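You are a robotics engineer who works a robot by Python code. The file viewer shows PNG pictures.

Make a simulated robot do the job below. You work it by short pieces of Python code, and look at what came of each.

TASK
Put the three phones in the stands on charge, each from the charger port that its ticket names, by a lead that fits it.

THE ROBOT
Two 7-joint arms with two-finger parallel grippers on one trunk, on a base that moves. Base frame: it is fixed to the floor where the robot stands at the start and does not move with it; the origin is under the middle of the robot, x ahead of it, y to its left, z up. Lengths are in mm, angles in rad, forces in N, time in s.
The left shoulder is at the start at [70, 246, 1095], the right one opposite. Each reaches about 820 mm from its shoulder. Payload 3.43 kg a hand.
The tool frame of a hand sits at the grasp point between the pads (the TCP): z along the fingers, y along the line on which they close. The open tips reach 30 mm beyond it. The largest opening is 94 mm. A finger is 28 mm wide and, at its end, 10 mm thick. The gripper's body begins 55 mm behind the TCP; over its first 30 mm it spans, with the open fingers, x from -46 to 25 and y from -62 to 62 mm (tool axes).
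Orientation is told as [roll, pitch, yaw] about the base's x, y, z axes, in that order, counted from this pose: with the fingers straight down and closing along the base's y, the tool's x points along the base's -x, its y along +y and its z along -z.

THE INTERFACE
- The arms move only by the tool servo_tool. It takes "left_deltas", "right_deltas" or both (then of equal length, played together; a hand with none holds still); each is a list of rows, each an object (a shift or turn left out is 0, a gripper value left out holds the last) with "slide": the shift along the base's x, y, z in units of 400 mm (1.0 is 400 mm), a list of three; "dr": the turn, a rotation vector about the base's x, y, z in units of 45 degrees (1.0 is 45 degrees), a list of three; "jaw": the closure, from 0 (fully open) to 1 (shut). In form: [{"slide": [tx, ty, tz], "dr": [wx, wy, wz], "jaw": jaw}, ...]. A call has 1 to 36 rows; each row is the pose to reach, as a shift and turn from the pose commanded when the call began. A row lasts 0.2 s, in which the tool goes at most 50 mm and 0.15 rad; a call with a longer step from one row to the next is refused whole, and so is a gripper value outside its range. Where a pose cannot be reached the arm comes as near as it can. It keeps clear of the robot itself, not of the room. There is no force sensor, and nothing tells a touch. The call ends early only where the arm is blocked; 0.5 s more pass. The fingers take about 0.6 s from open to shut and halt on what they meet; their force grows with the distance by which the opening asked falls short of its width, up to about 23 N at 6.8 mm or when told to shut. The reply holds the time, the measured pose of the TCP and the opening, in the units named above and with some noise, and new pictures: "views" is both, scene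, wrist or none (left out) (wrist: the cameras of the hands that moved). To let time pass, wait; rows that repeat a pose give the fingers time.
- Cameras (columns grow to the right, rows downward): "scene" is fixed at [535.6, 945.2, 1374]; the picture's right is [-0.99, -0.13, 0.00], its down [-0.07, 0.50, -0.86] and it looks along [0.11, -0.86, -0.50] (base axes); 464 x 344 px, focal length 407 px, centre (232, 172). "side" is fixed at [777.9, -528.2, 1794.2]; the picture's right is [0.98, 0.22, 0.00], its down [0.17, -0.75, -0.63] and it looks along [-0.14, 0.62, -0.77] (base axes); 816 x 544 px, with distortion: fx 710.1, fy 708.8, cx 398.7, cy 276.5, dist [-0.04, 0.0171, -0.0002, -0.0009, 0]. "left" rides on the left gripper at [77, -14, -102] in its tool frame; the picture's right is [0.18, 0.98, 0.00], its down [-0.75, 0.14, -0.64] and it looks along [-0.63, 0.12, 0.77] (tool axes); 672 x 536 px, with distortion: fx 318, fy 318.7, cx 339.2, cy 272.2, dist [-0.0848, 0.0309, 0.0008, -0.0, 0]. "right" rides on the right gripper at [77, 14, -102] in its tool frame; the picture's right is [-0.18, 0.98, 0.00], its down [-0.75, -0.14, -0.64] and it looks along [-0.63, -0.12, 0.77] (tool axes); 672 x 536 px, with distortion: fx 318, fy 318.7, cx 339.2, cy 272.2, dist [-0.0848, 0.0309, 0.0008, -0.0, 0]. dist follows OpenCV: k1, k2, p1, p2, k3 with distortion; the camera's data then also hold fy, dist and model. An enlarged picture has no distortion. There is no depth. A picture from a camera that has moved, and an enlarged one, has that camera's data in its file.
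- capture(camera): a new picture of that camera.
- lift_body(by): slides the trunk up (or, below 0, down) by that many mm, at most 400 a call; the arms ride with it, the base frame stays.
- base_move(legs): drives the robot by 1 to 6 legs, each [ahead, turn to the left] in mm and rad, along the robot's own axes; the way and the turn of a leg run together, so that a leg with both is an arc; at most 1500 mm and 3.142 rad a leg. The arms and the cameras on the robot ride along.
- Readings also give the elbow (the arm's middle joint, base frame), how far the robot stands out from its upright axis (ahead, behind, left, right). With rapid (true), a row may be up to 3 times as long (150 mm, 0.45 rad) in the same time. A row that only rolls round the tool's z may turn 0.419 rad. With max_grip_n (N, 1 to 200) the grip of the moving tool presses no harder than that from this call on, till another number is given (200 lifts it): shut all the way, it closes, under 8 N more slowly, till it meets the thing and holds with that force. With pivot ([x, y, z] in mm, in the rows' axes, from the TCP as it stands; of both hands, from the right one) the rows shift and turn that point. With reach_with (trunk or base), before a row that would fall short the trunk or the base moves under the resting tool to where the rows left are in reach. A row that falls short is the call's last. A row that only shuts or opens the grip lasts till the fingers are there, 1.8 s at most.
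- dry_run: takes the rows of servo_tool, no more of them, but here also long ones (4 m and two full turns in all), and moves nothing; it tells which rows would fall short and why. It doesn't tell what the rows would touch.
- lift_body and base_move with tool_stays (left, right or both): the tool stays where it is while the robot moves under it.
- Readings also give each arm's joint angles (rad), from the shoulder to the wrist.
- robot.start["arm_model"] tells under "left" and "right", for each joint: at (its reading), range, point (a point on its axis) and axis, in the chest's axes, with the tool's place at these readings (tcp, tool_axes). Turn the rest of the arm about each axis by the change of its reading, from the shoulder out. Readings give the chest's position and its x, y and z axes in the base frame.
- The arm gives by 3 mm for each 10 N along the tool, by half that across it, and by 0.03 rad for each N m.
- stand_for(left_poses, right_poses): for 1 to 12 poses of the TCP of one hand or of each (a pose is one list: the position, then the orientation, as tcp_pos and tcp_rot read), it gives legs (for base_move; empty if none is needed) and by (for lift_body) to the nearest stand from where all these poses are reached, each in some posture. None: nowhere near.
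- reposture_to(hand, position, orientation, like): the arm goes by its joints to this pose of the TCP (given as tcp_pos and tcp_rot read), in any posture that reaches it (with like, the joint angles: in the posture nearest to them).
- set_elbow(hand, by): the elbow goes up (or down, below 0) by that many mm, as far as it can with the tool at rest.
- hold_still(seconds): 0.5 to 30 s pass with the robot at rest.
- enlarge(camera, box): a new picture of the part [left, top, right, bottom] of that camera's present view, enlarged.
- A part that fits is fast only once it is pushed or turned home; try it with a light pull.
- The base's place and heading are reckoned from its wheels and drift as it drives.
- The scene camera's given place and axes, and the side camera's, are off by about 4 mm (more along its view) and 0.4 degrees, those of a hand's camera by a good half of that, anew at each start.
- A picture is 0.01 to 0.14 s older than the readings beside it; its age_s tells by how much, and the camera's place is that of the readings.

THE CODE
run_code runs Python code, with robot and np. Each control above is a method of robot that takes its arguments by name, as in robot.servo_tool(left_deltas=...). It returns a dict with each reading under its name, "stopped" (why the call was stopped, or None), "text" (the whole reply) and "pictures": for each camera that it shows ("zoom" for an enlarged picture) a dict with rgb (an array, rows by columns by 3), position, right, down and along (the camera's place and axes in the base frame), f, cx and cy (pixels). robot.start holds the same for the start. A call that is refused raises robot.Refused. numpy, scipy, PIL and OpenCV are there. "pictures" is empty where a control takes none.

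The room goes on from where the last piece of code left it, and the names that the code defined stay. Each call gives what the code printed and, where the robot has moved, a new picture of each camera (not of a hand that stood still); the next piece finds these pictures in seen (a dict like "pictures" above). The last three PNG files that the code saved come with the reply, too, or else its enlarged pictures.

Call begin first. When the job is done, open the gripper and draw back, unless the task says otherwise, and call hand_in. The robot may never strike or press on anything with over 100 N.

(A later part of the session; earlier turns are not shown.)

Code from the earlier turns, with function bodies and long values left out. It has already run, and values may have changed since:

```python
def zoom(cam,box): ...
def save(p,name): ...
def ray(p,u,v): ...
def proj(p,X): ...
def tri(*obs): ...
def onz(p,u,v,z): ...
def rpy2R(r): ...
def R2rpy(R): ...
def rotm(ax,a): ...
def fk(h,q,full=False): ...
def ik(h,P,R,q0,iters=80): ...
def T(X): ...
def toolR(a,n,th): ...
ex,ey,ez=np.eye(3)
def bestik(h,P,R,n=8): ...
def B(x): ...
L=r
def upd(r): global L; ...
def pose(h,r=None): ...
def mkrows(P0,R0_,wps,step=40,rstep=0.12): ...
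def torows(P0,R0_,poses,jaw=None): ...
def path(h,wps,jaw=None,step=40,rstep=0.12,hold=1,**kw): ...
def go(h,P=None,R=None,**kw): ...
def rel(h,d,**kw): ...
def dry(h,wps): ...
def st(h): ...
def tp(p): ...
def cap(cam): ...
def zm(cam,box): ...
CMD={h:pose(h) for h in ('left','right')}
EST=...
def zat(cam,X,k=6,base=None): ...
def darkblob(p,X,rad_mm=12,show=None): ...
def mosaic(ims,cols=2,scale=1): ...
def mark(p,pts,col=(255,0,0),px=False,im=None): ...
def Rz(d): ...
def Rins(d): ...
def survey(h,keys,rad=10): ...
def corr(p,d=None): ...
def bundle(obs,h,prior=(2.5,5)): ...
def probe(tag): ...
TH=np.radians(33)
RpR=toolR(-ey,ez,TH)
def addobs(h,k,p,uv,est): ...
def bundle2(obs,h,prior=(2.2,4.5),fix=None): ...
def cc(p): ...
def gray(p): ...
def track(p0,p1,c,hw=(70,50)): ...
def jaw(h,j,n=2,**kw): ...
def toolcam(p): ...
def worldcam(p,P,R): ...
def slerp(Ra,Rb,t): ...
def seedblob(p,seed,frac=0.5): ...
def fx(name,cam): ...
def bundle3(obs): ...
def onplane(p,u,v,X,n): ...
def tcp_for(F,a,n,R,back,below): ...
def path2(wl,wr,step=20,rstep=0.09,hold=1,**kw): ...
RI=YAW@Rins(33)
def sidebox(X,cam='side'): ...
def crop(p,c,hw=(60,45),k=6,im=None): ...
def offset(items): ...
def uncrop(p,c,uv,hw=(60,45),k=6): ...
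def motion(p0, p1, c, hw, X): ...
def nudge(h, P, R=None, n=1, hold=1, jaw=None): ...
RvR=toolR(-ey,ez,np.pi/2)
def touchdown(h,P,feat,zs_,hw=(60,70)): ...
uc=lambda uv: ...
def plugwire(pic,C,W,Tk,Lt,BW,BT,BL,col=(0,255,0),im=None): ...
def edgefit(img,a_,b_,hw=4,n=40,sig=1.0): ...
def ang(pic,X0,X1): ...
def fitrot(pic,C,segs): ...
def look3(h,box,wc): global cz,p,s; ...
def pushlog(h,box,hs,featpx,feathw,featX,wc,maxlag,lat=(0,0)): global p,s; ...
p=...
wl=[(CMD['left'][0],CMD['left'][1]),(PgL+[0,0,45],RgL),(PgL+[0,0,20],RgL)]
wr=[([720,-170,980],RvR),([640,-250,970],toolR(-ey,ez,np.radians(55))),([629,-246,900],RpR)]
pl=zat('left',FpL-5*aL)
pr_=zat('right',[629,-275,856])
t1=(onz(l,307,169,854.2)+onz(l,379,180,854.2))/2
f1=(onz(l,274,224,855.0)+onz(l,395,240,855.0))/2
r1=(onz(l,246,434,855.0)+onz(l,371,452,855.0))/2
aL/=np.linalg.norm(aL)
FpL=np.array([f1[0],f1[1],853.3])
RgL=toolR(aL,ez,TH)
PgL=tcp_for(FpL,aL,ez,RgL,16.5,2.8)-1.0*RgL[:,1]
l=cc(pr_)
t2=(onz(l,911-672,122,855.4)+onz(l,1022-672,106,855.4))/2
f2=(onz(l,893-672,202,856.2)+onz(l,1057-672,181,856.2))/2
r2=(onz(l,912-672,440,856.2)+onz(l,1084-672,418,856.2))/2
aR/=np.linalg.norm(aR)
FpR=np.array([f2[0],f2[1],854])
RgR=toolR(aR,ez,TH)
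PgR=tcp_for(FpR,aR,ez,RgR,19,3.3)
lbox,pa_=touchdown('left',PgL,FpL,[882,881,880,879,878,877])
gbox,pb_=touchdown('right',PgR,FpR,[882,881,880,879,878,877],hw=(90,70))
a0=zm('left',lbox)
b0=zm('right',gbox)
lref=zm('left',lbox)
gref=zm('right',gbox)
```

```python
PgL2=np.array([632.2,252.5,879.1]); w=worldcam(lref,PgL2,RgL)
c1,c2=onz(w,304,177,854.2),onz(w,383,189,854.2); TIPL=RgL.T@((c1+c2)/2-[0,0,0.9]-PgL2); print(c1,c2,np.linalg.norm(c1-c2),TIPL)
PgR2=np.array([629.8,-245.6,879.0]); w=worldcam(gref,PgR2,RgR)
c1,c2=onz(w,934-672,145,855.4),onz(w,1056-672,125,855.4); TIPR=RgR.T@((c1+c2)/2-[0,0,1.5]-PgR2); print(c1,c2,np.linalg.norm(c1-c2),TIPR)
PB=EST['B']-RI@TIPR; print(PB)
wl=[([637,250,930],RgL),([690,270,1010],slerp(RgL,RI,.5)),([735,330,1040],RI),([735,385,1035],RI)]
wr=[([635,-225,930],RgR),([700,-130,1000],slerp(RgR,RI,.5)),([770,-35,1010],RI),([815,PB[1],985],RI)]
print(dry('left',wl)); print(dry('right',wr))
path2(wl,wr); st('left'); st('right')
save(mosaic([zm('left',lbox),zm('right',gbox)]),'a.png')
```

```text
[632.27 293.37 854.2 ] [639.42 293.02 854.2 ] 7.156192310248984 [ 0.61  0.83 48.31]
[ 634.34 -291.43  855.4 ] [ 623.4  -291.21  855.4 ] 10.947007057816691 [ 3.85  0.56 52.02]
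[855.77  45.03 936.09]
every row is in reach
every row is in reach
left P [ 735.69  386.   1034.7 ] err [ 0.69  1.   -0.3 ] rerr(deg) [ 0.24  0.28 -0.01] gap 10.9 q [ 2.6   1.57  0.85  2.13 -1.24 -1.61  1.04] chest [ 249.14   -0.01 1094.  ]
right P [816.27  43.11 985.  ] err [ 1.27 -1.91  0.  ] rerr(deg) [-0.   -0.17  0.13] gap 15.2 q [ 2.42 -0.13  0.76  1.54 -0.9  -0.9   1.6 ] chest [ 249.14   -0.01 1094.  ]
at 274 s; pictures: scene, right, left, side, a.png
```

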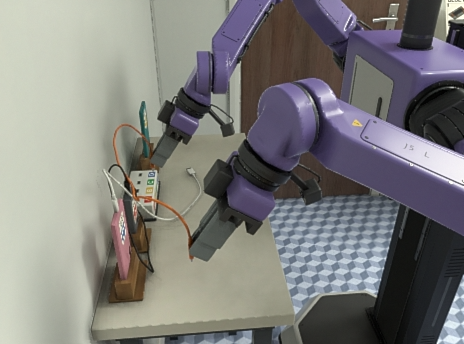

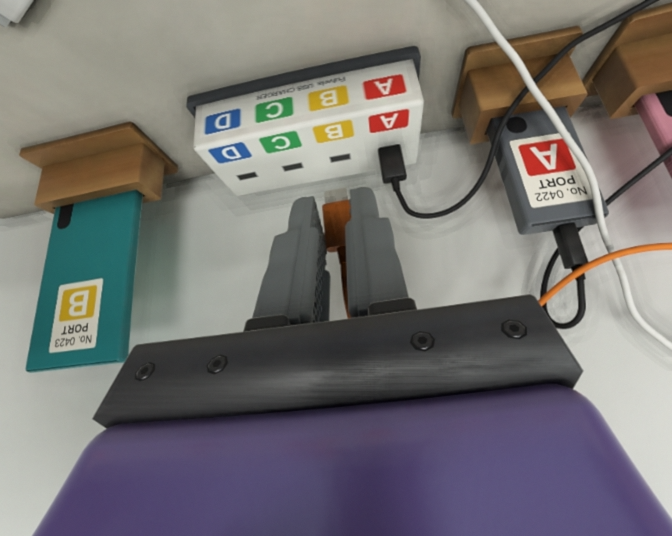

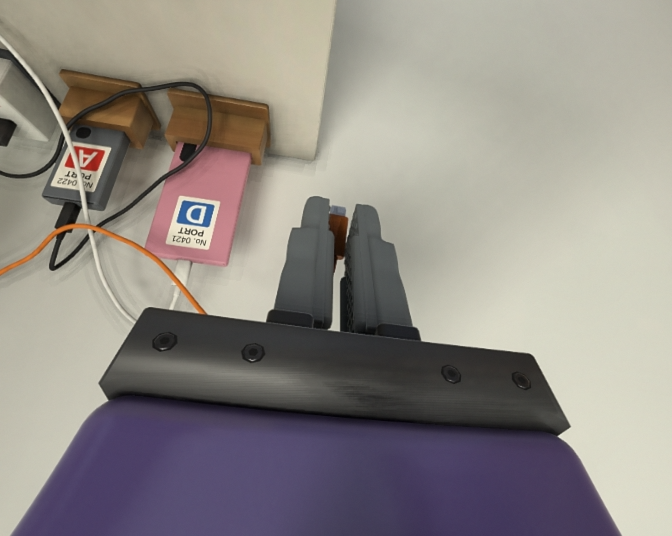

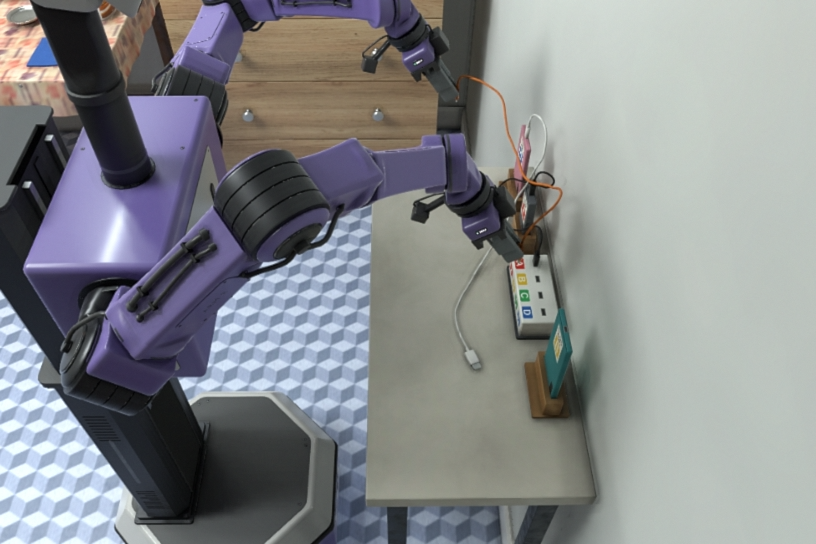

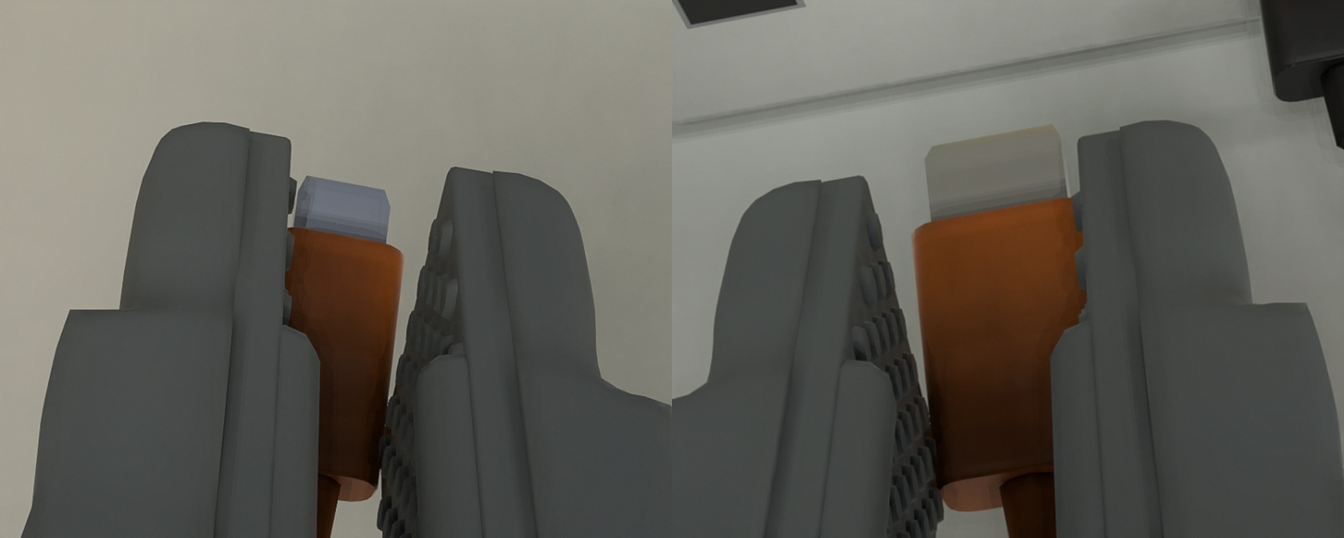

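```python
wl=[([725,385,1025],RI),([715,385,1015],RI)]
wr=[(PB+[-12,0,25],RI),(PB+[0,0,12],RI)]
path2(wl,wr,step=10); go('right',PB+[0,0,4],step=3); st('right'); upd(robot.hold_still(seconds=0.5))
X=EST['B']; sbox=sidebox(X); cbox=sidebox(X,'scene'); gb2=[gbox[0],gbox[1]-20,gbox[2],gbox[3]-20]
s=zm('side',sbox); cz=zm('scene',cbox); c=proj(cc(s),X); c2=proj(cc(cz),X)
look3('right',gb2,(325,245)); save(mosaic([p,s]),'a.png')
```

```text
right P [855.49  44.48 940.4 ] err [-0.28 -0.54  0.31] rerr(deg) [-0.   -0.12  0.3 ] gap 15.2 q [ 2.25 -0.18  0.7   1.37 -0.96 -0.86  1.56] chest [ 249.33    0.35 1093.8 ]
at 277 s; pictures: scene, right, left, side, b.png, c.png, a.png
```

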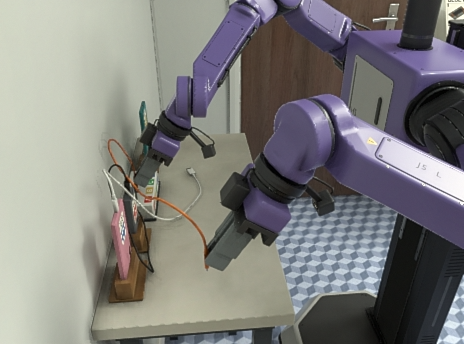

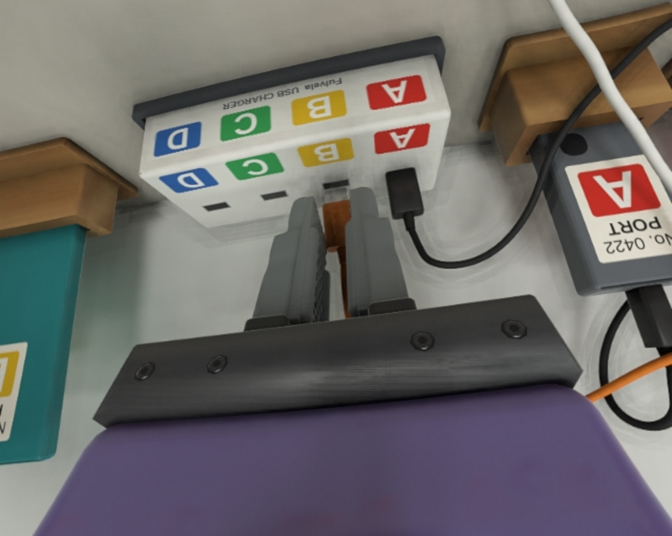

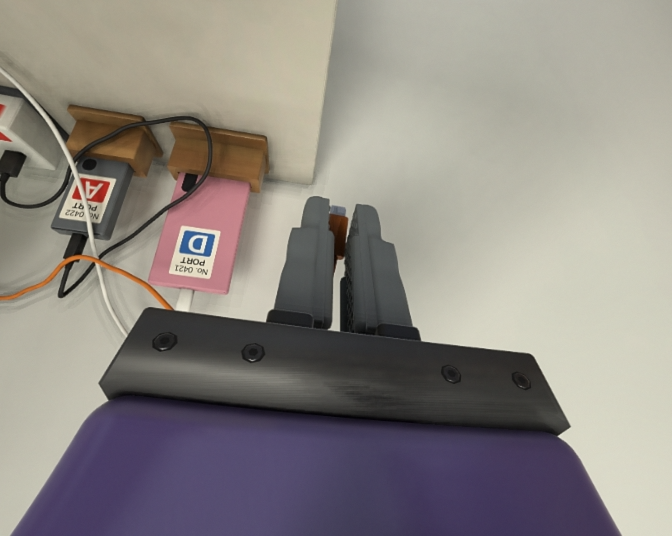

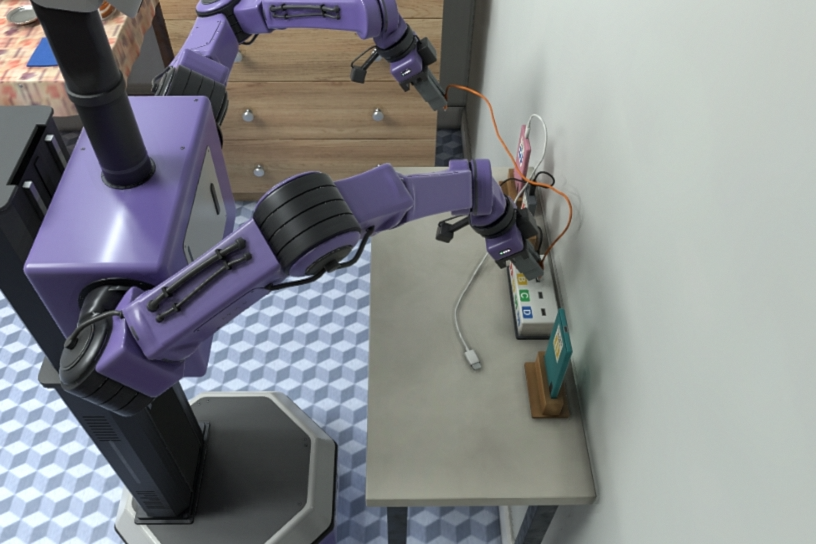

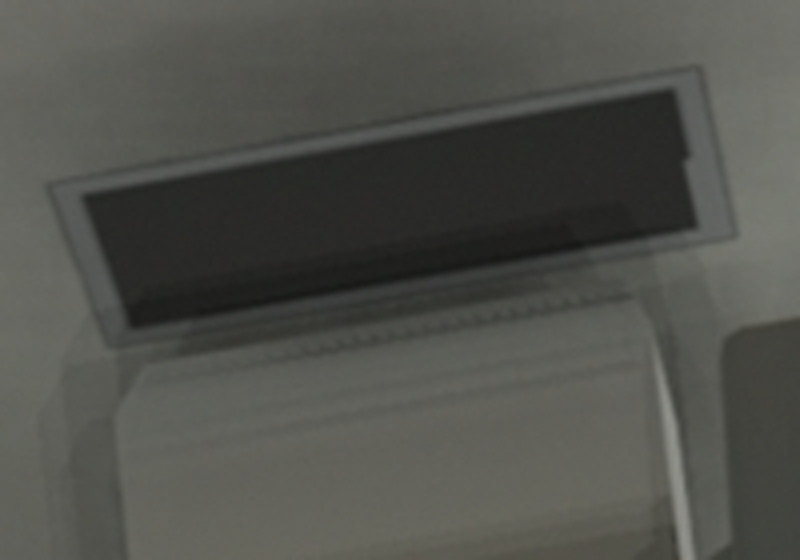

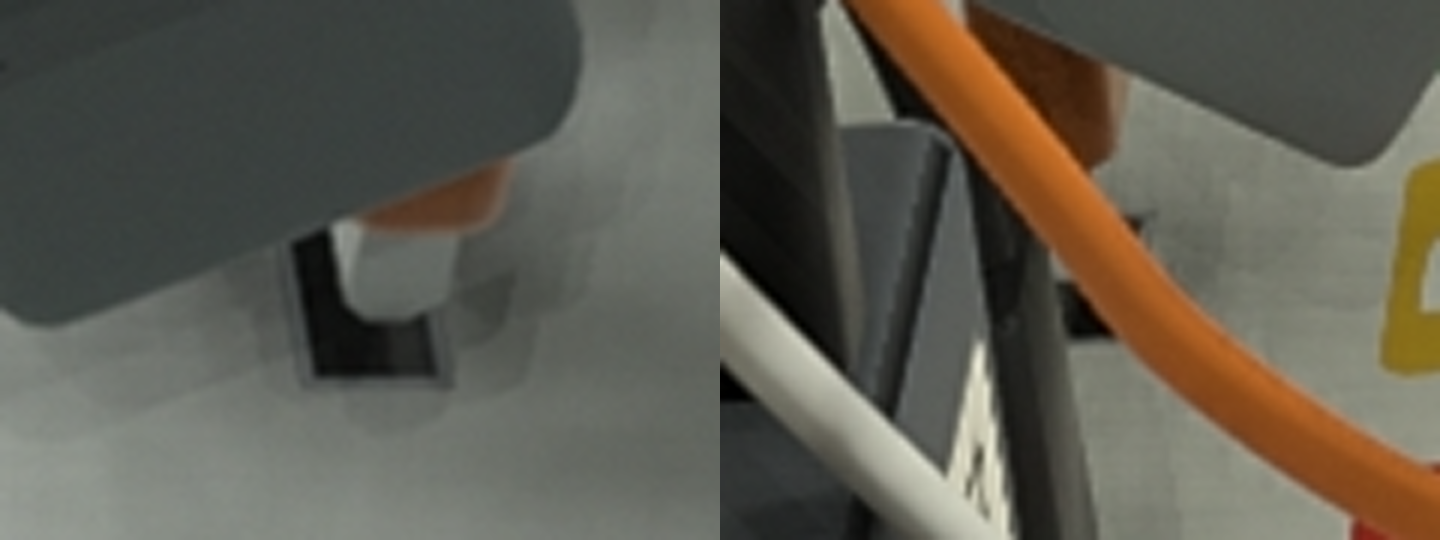

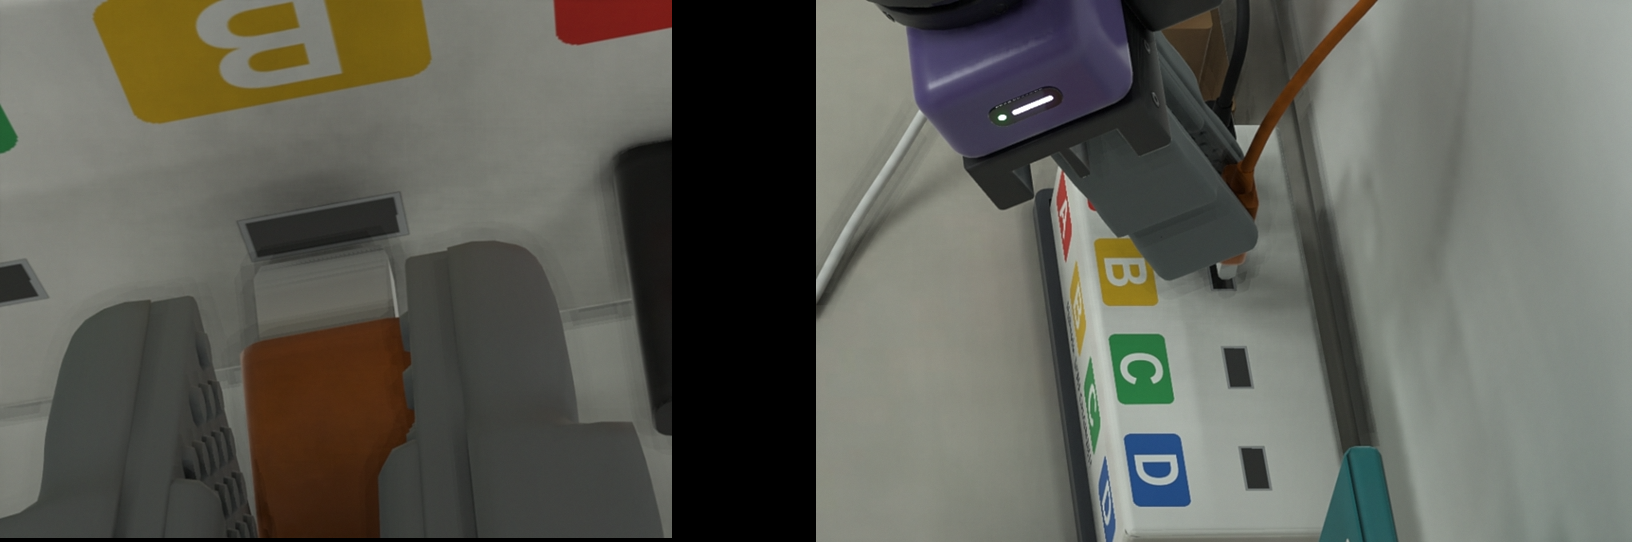

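```python
uc=lambda uv: uncrop(p,(325,245),uv,hw=(100,70),k=4)
d=offset([(p,X,uc((398,210)),X+[-1.5,0,0],uc((389,326))),(s,X+[0,-6.6,0],uncrop(s,c,(375,377)),X+[0,-5.5,0],uncrop(s,c,(393,322)))])
P0=CMD['right'][0]-d; p0=p; sr=s; ims=[]; ims2=[]
pushlog('right',gb2,(2.2,1,-0.3,-1.8,-3.3),(260,85),(130,45),X+[-16,0,0],(325,270),2.4)
```

```text
offset [ 0.51 -0.41  3.52] res px [-0.24 -0.2   0.45 -0.85]
2.2 true 2.28 lag 0.1 [ 0.16 -1.24] 0.99 [854.77  45.78 938.2 ] [0.001, -0.581, 0.227] 15.2
1 true 0.86 lag -0.1 [ 0.28 -2.66] 0.98 [855.12  45.08 936.8 ] [0.001, -0.577, 0.226] 15.2
-0.3 true -0.36 lag -0.1 [ 0.62 -3.89] 0.96 [855.5   45.41 936.3 ] [0.001, -0.578, 0.227] 15.2
-1.8 true -0.88 lag 0.9 [ 0.7 -4.4] 0.96 [855.34  44.72 935.8 ] [0.001, -0.578, 0.227] 15.2
-3.3 true -1.84 lag 1.5 [ 0.52 -5.36] 0.95 [856.17  46.07 934.7 ] [0.004, -0.58, 0.227] 15.2
at 280 s; pictures: scene, right, side, a.png, b.png, c.png
```

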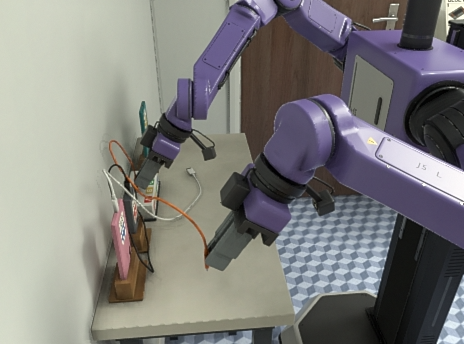

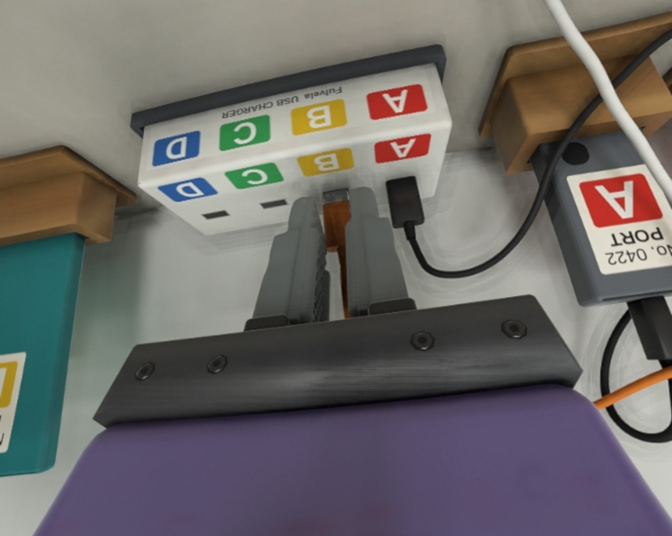

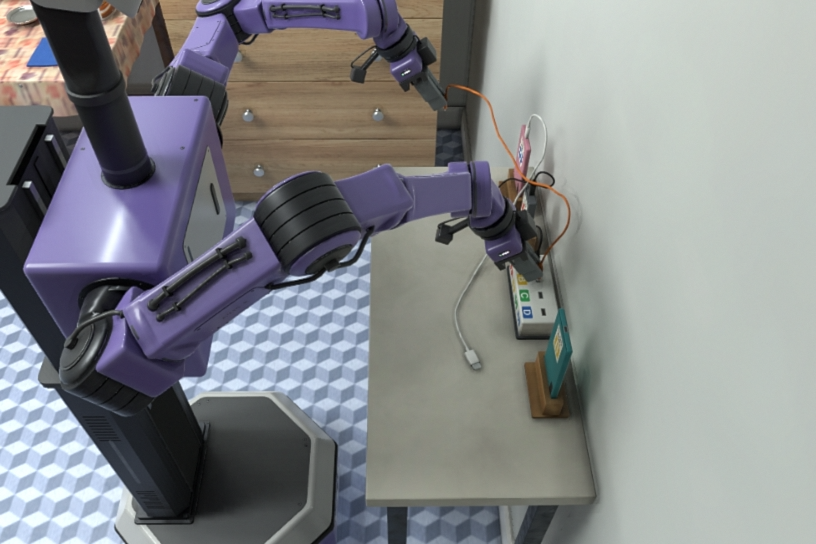

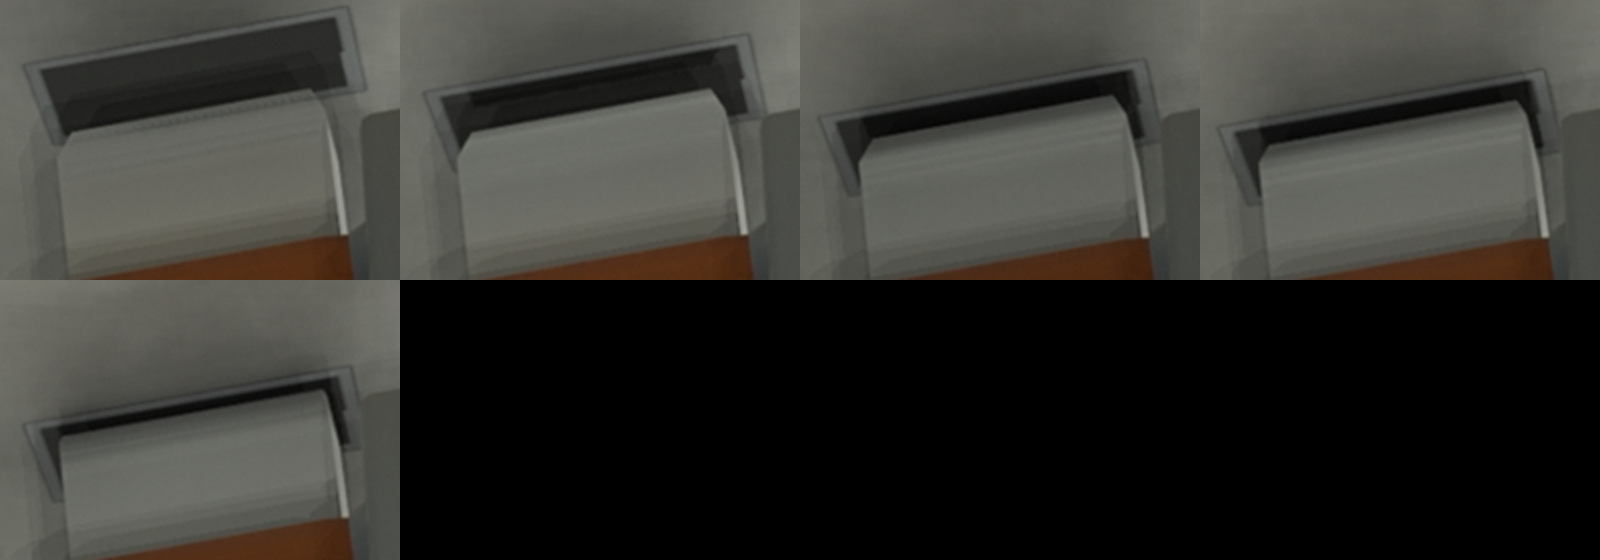

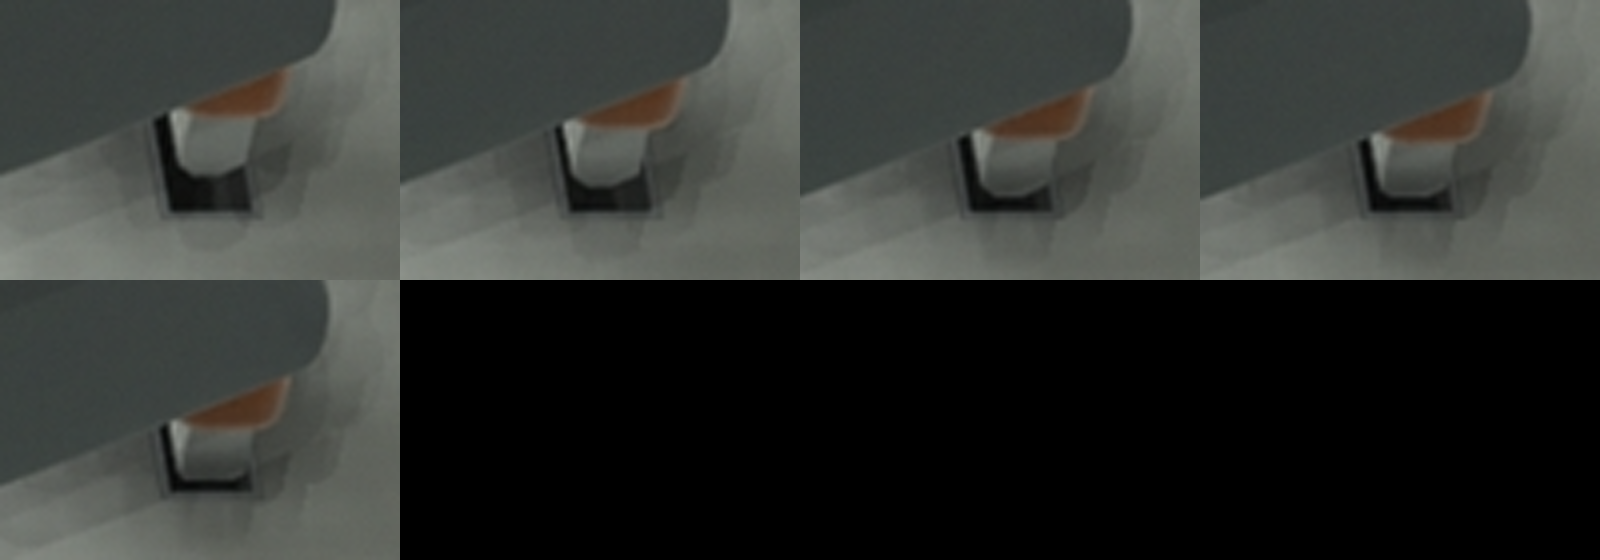

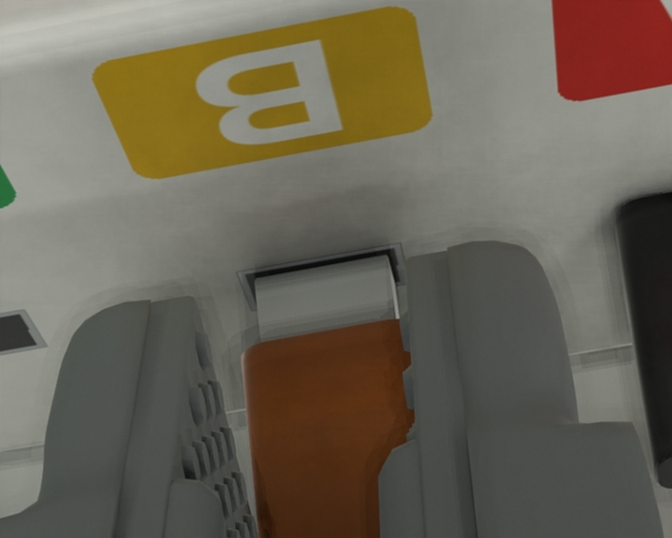

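```python
ims=[]; ims2=[]
pushlog('right',gb2,(-5.5,-7.5,-9.5,-11,-12.5,-13.7,-14.9,-16,-17),(260,85),(130,45),X+[-16,0,0],(325,310),8.8,lat=(0,-0.1))
```

```text
-5.5 true -2.98 lag 2.5 [ 0.39 -6.5 ] 0.93 [854.92  45.54 933.9 ] [0.002, -0.582, 0.226] 15.2
-7.5 true -4.19 lag 3.3 [ 0.5  -7.72] 0.9 [855.7   45.36 931.  ] [0.002, -0.587, 0.223] 15.2
-9.5 true -4.94 lag 4.6 [ 0.48 -8.47] 0.88 [854.77  45.78 932.8 ] [0.003, -0.589, 0.225] 15.2
-11 true -5.5 lag 5.5 [ 0.47 -9.02] 0.87 [854.59  45.   930.6 ] [0.003, -0.59, 0.224] 15.2
-12.5 true -6.35 lag 6.2 [ 0.46 -9.87] 0.84 [855.76  44.73 929.9 ] [0.004, -0.595, 0.225] 15.2
-13.7 true -9.44 lag 4.3 [  0.26 -12.96] 0.79 [854.47  44.93 927.5 ] [0.003, -0.591, 0.226] 15.2
-14.9 true -10.48 lag 4.4 [  0.29 -14.01] 0.78 [854.4   46.38 926.3 ] [0.003, -0.591, 0.226] 15.2
-16 true -10.63 lag 5.4 [  0.27 -14.15] 0.78 [854.28  46.31 926.1 ] [0.003, -0.596, 0.227] 15.2
-17 true -10.67 lag 6.3 [  0.24 -14.2 ] 0.78 [854.16  46.23 926.1 ] [0.004, -0.596, 0.225] 15.2
at 285 s; pictures: scene, right, side, a.png, b.png, c.png
```

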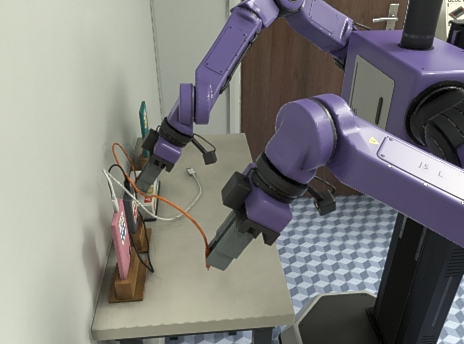

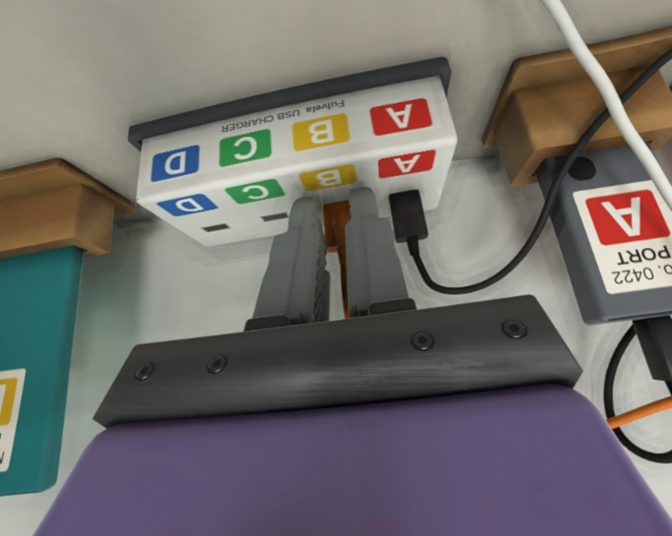

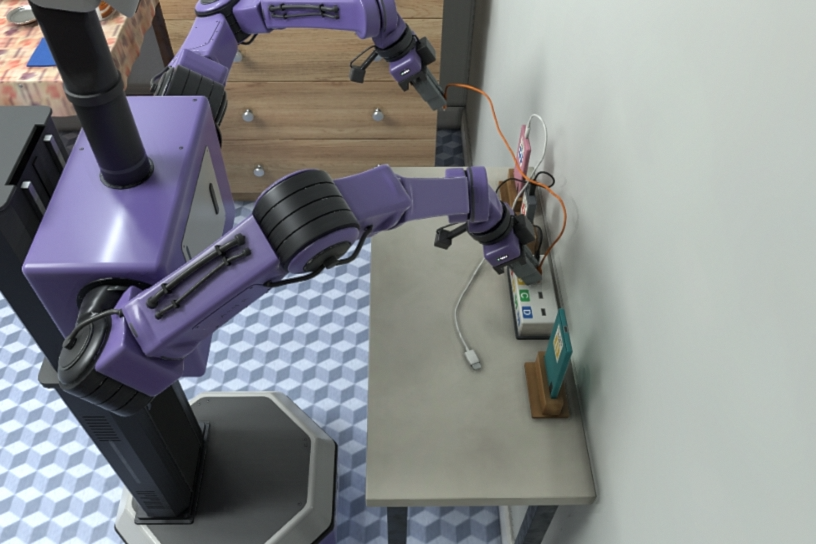

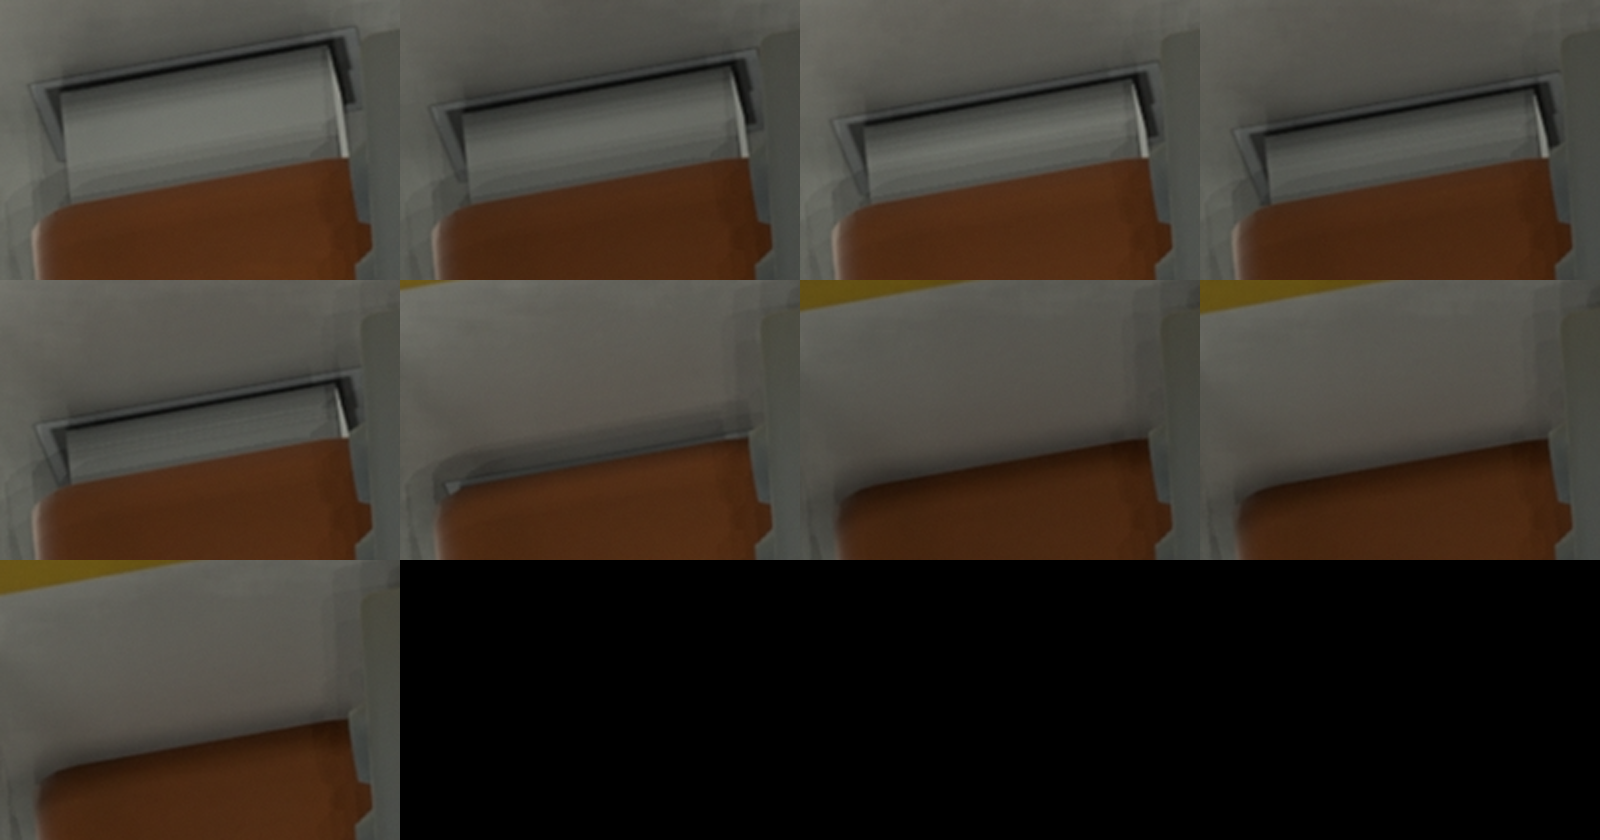

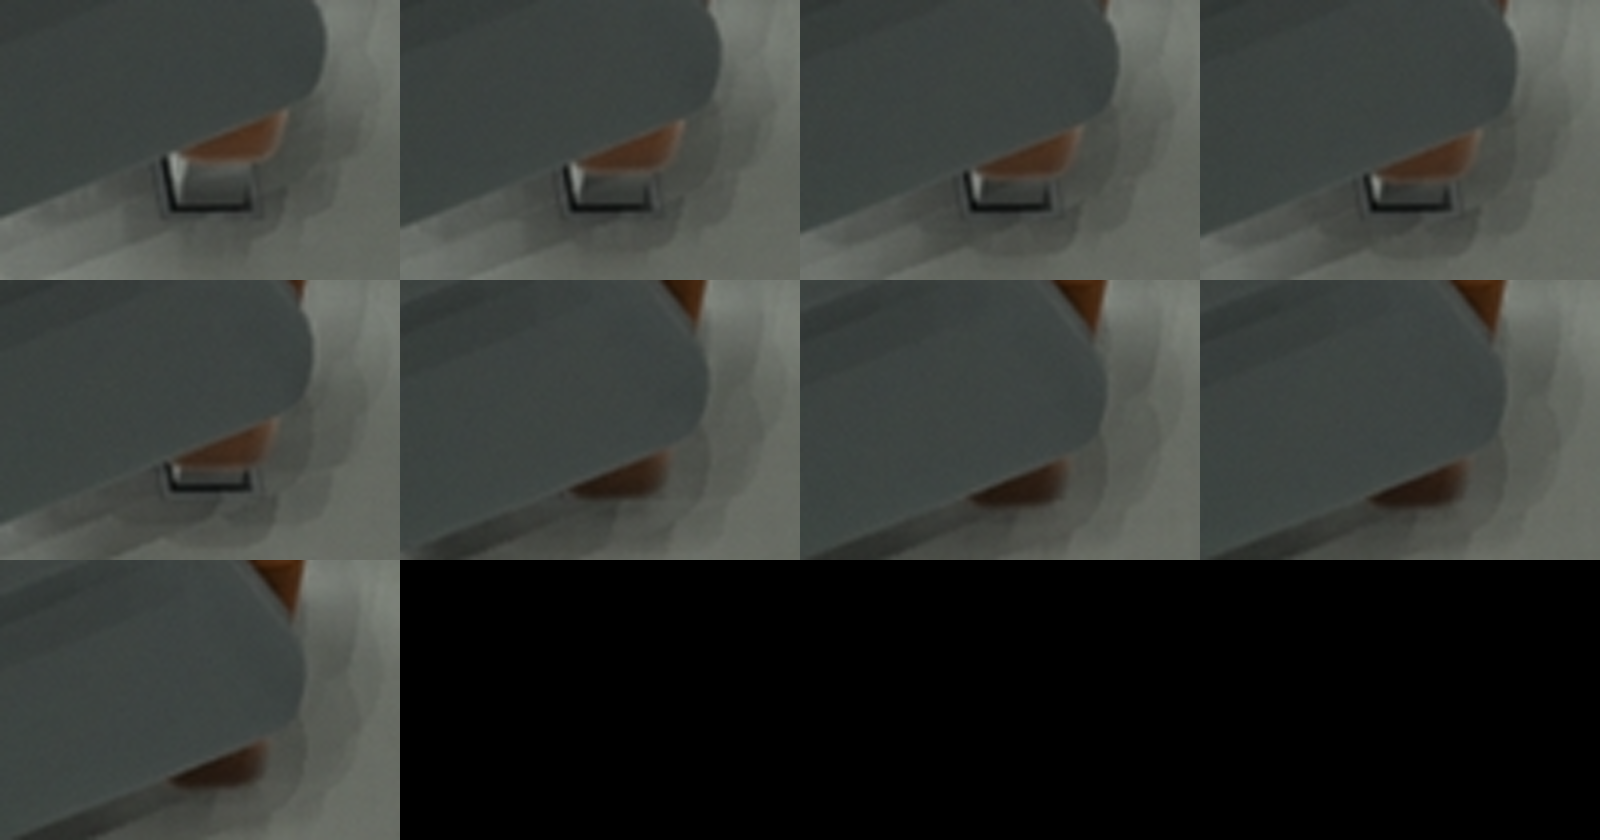

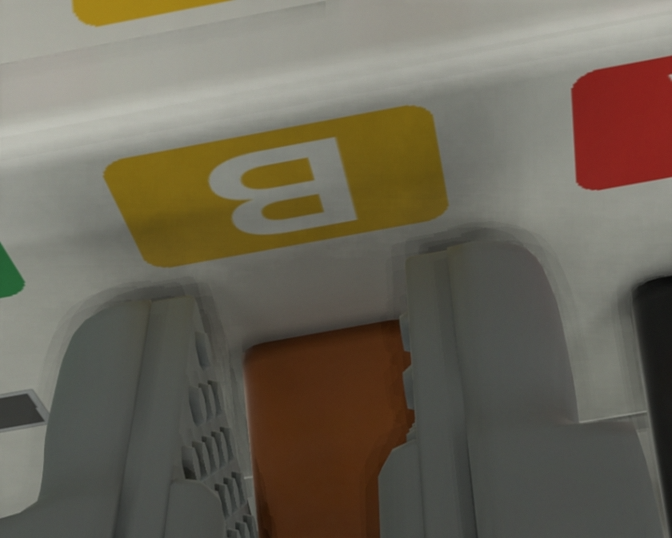

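```python
ph=p
for hgt in (-13,-10.5,-9,-7.8,-10.3):
    nudge('right',P0+[0,0,hgt]); p=zm('right',gb2); s=zm('side',sbox)
    print(hgt,pose('right')[0],L['right_tcp_rot'],'label',track(ph,p,(280,190),(130,45)),'charger',track(sr,s,(325,368),(30,30)))
jaw('right',0.785,4); print(L['right_finger_gap'])
P,R=CMD['right']
path('right',[(P-15*R[:,2],R),(P-40*R[:,2]+[-20,0,0],RI)],step=6)
upd(robot.hold_still(seconds=0.5))
save(zat('right',X+[0,15,12],k=4),'a.png'); s=zm('side',sbox); save(mark(cc(s),[EST[k] for k in 'BCD']),'b.png')
```

```text
-13 [854.4   46.38 926.2 ] [0.002, -0.59, 0.228] label [-0.26 -1.13  0.99] charger [ 0.18 -0.07  0.98]
-10.5 [854.49  46.36 926.3 ] [0.0, -0.586, 0.228] label [-0.64 -2.15  0.98] charger [ 0.17 -0.06  0.98]
-9 [854.47  46.26 926.3 ] [0.0, -0.584, 0.227] label [-0.58 -3.04  0.98] charger [-0.43  0.25  0.97]
-7.8 [854.69  46.31 926.5 ] [-0.001, -0.576, 0.23] label [-0.48 -5.72  0.96] charger [-0.74  0.14  0.98]
-10.3 [854.81  46.39 926.5 ] [0.0, -0.581, 0.228] label [-0.09 -4.82  0.97] charger [ 0.12 -0.37  0.98]
20.1
at 292 s; pictures: scene, right, side, a.png, b.png
```

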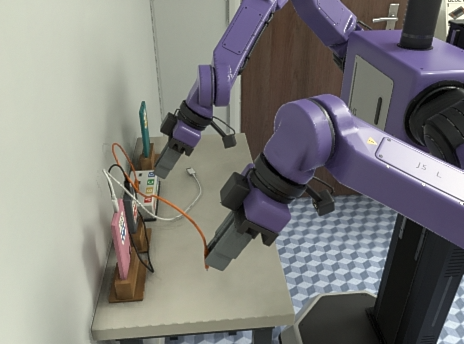

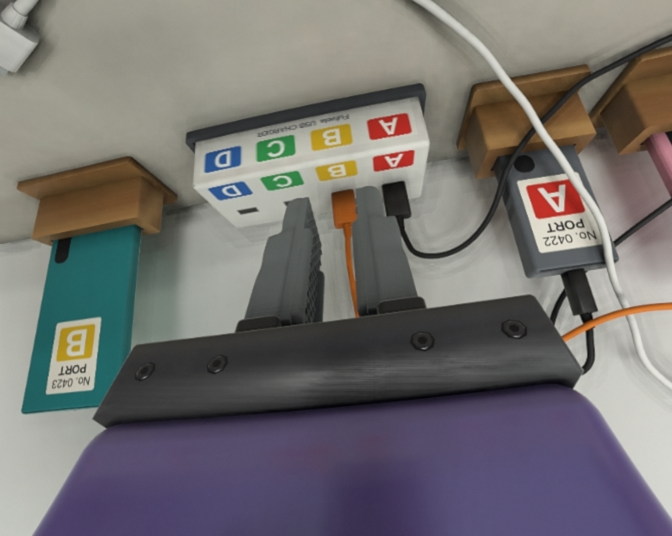

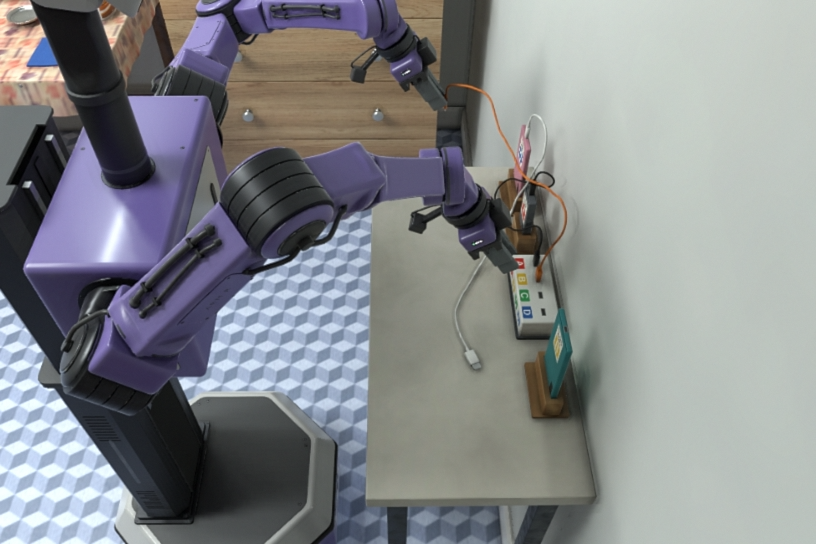

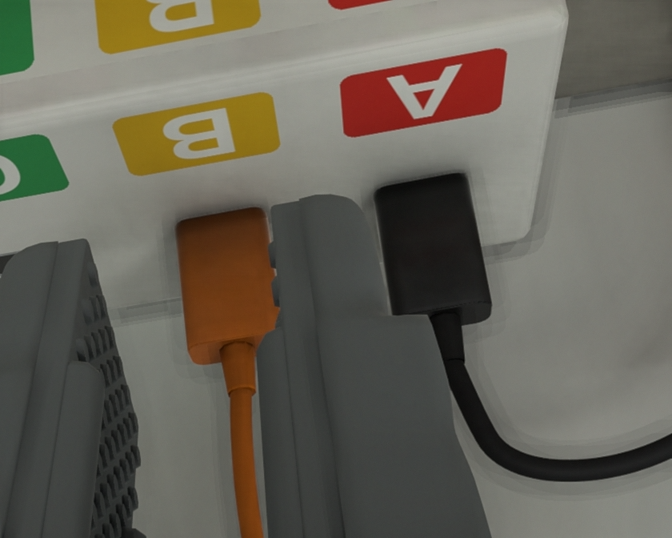

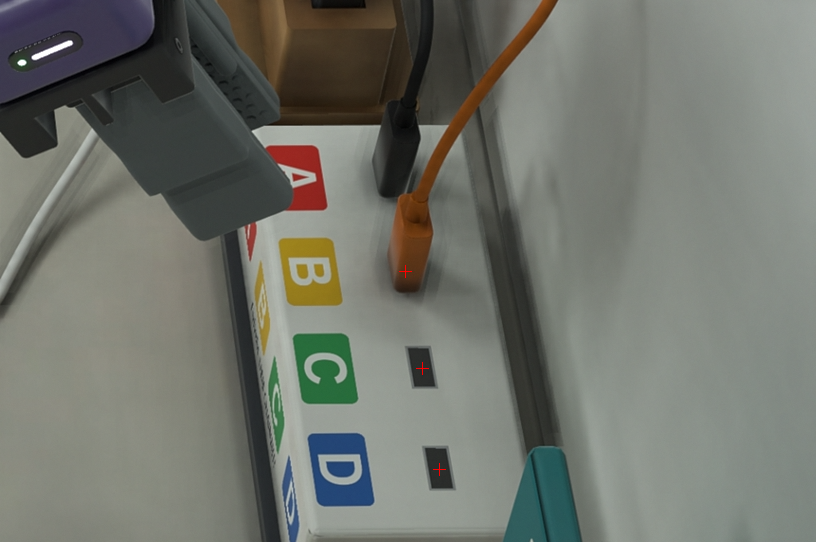

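```python
s=zm('side',sidebox(np.array([768,-85,856.]))); save(s,'b.png')
aR=Rz(21)@(-ey); cen=np.array([767,-83,854.]); RgR=toolR(aR,ez,TH); PgR=tcp_for(cen+12*aR,aR,ez,RgR,19,3.3)
wr=[([775,0,1000],RI),([755,-50,990],slerp(RI,RgR,.5)),(PgR+[0,0,60],RgR),(PgR+[0,0,25],RgR)]
print(dry('right',wr+[(PgR,RgR)]))
```

```text
every row is in reach
at 292 s; pictures: scene, side, b.png
```

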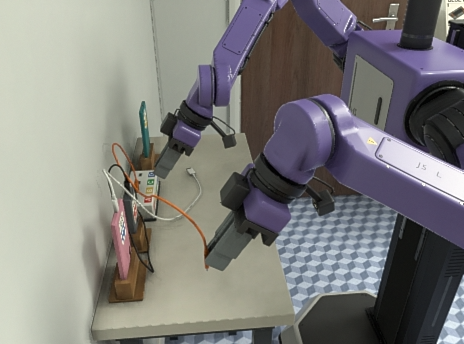

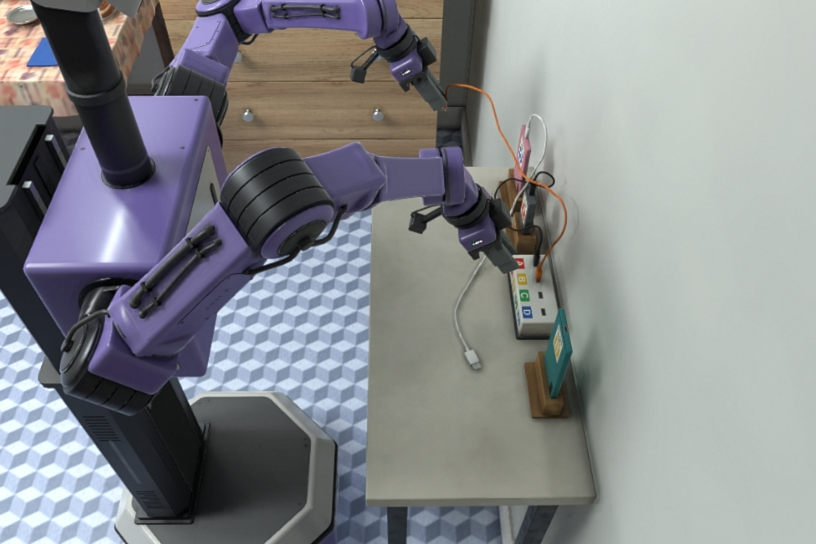

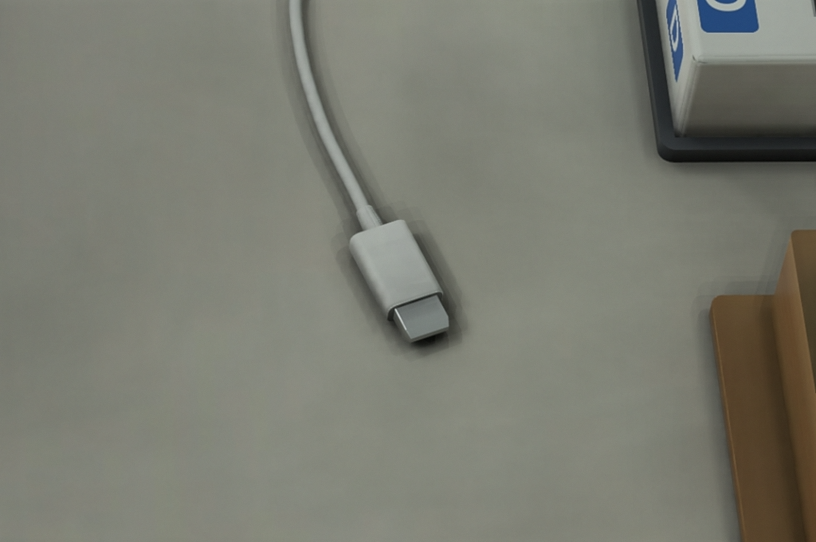

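```python
l=cc(s); f2=onz(l,415,299,858); r2=onz(l,378,227,858); aR=f2-r2; aR/=np.linalg.norm(aR); print(f2,r2,np.degrees(np.arctan2(aR[0],-aR[1])))
FpR=np.array([f2[0],f2[1],854]); RgR=toolR(aR,ez,TH); PgR=tcp_for(FpR,aR,ez,RgR,19,3.3)
wr=[([775,0,1000],RI),([755,-50,990],slerp(RI,RgR,.5)),(PgR+[0,0,60],RgR),(PgR+[0,0,25],RgR)]
path('right',wr,jaw=0.66,step=20,rstep=0.1); st('right'); upd(robot.hold_still(seconds=0.5))
pr_=zat('right',FpR-8*aR); save(mark(cc(pr_),[f2,r2]),'a.png')
```

```text
[769.1  -95.52 858.  ] [761.15 -73.11 858.  ] 19.5167539676697
right P [758.41 -60.69 902.6 ] err [ 1.52  0.39 -1.18] rerr(deg) [-0.07  0.17 -0.03] gap 31.8 q [ 2.02 -0.25  0.78  1.39 -0.68 -2.12  0.16] chest [ 249.62    2.03 1095.4 ]
at 299 s; pictures: scene, right, side, a.png
```

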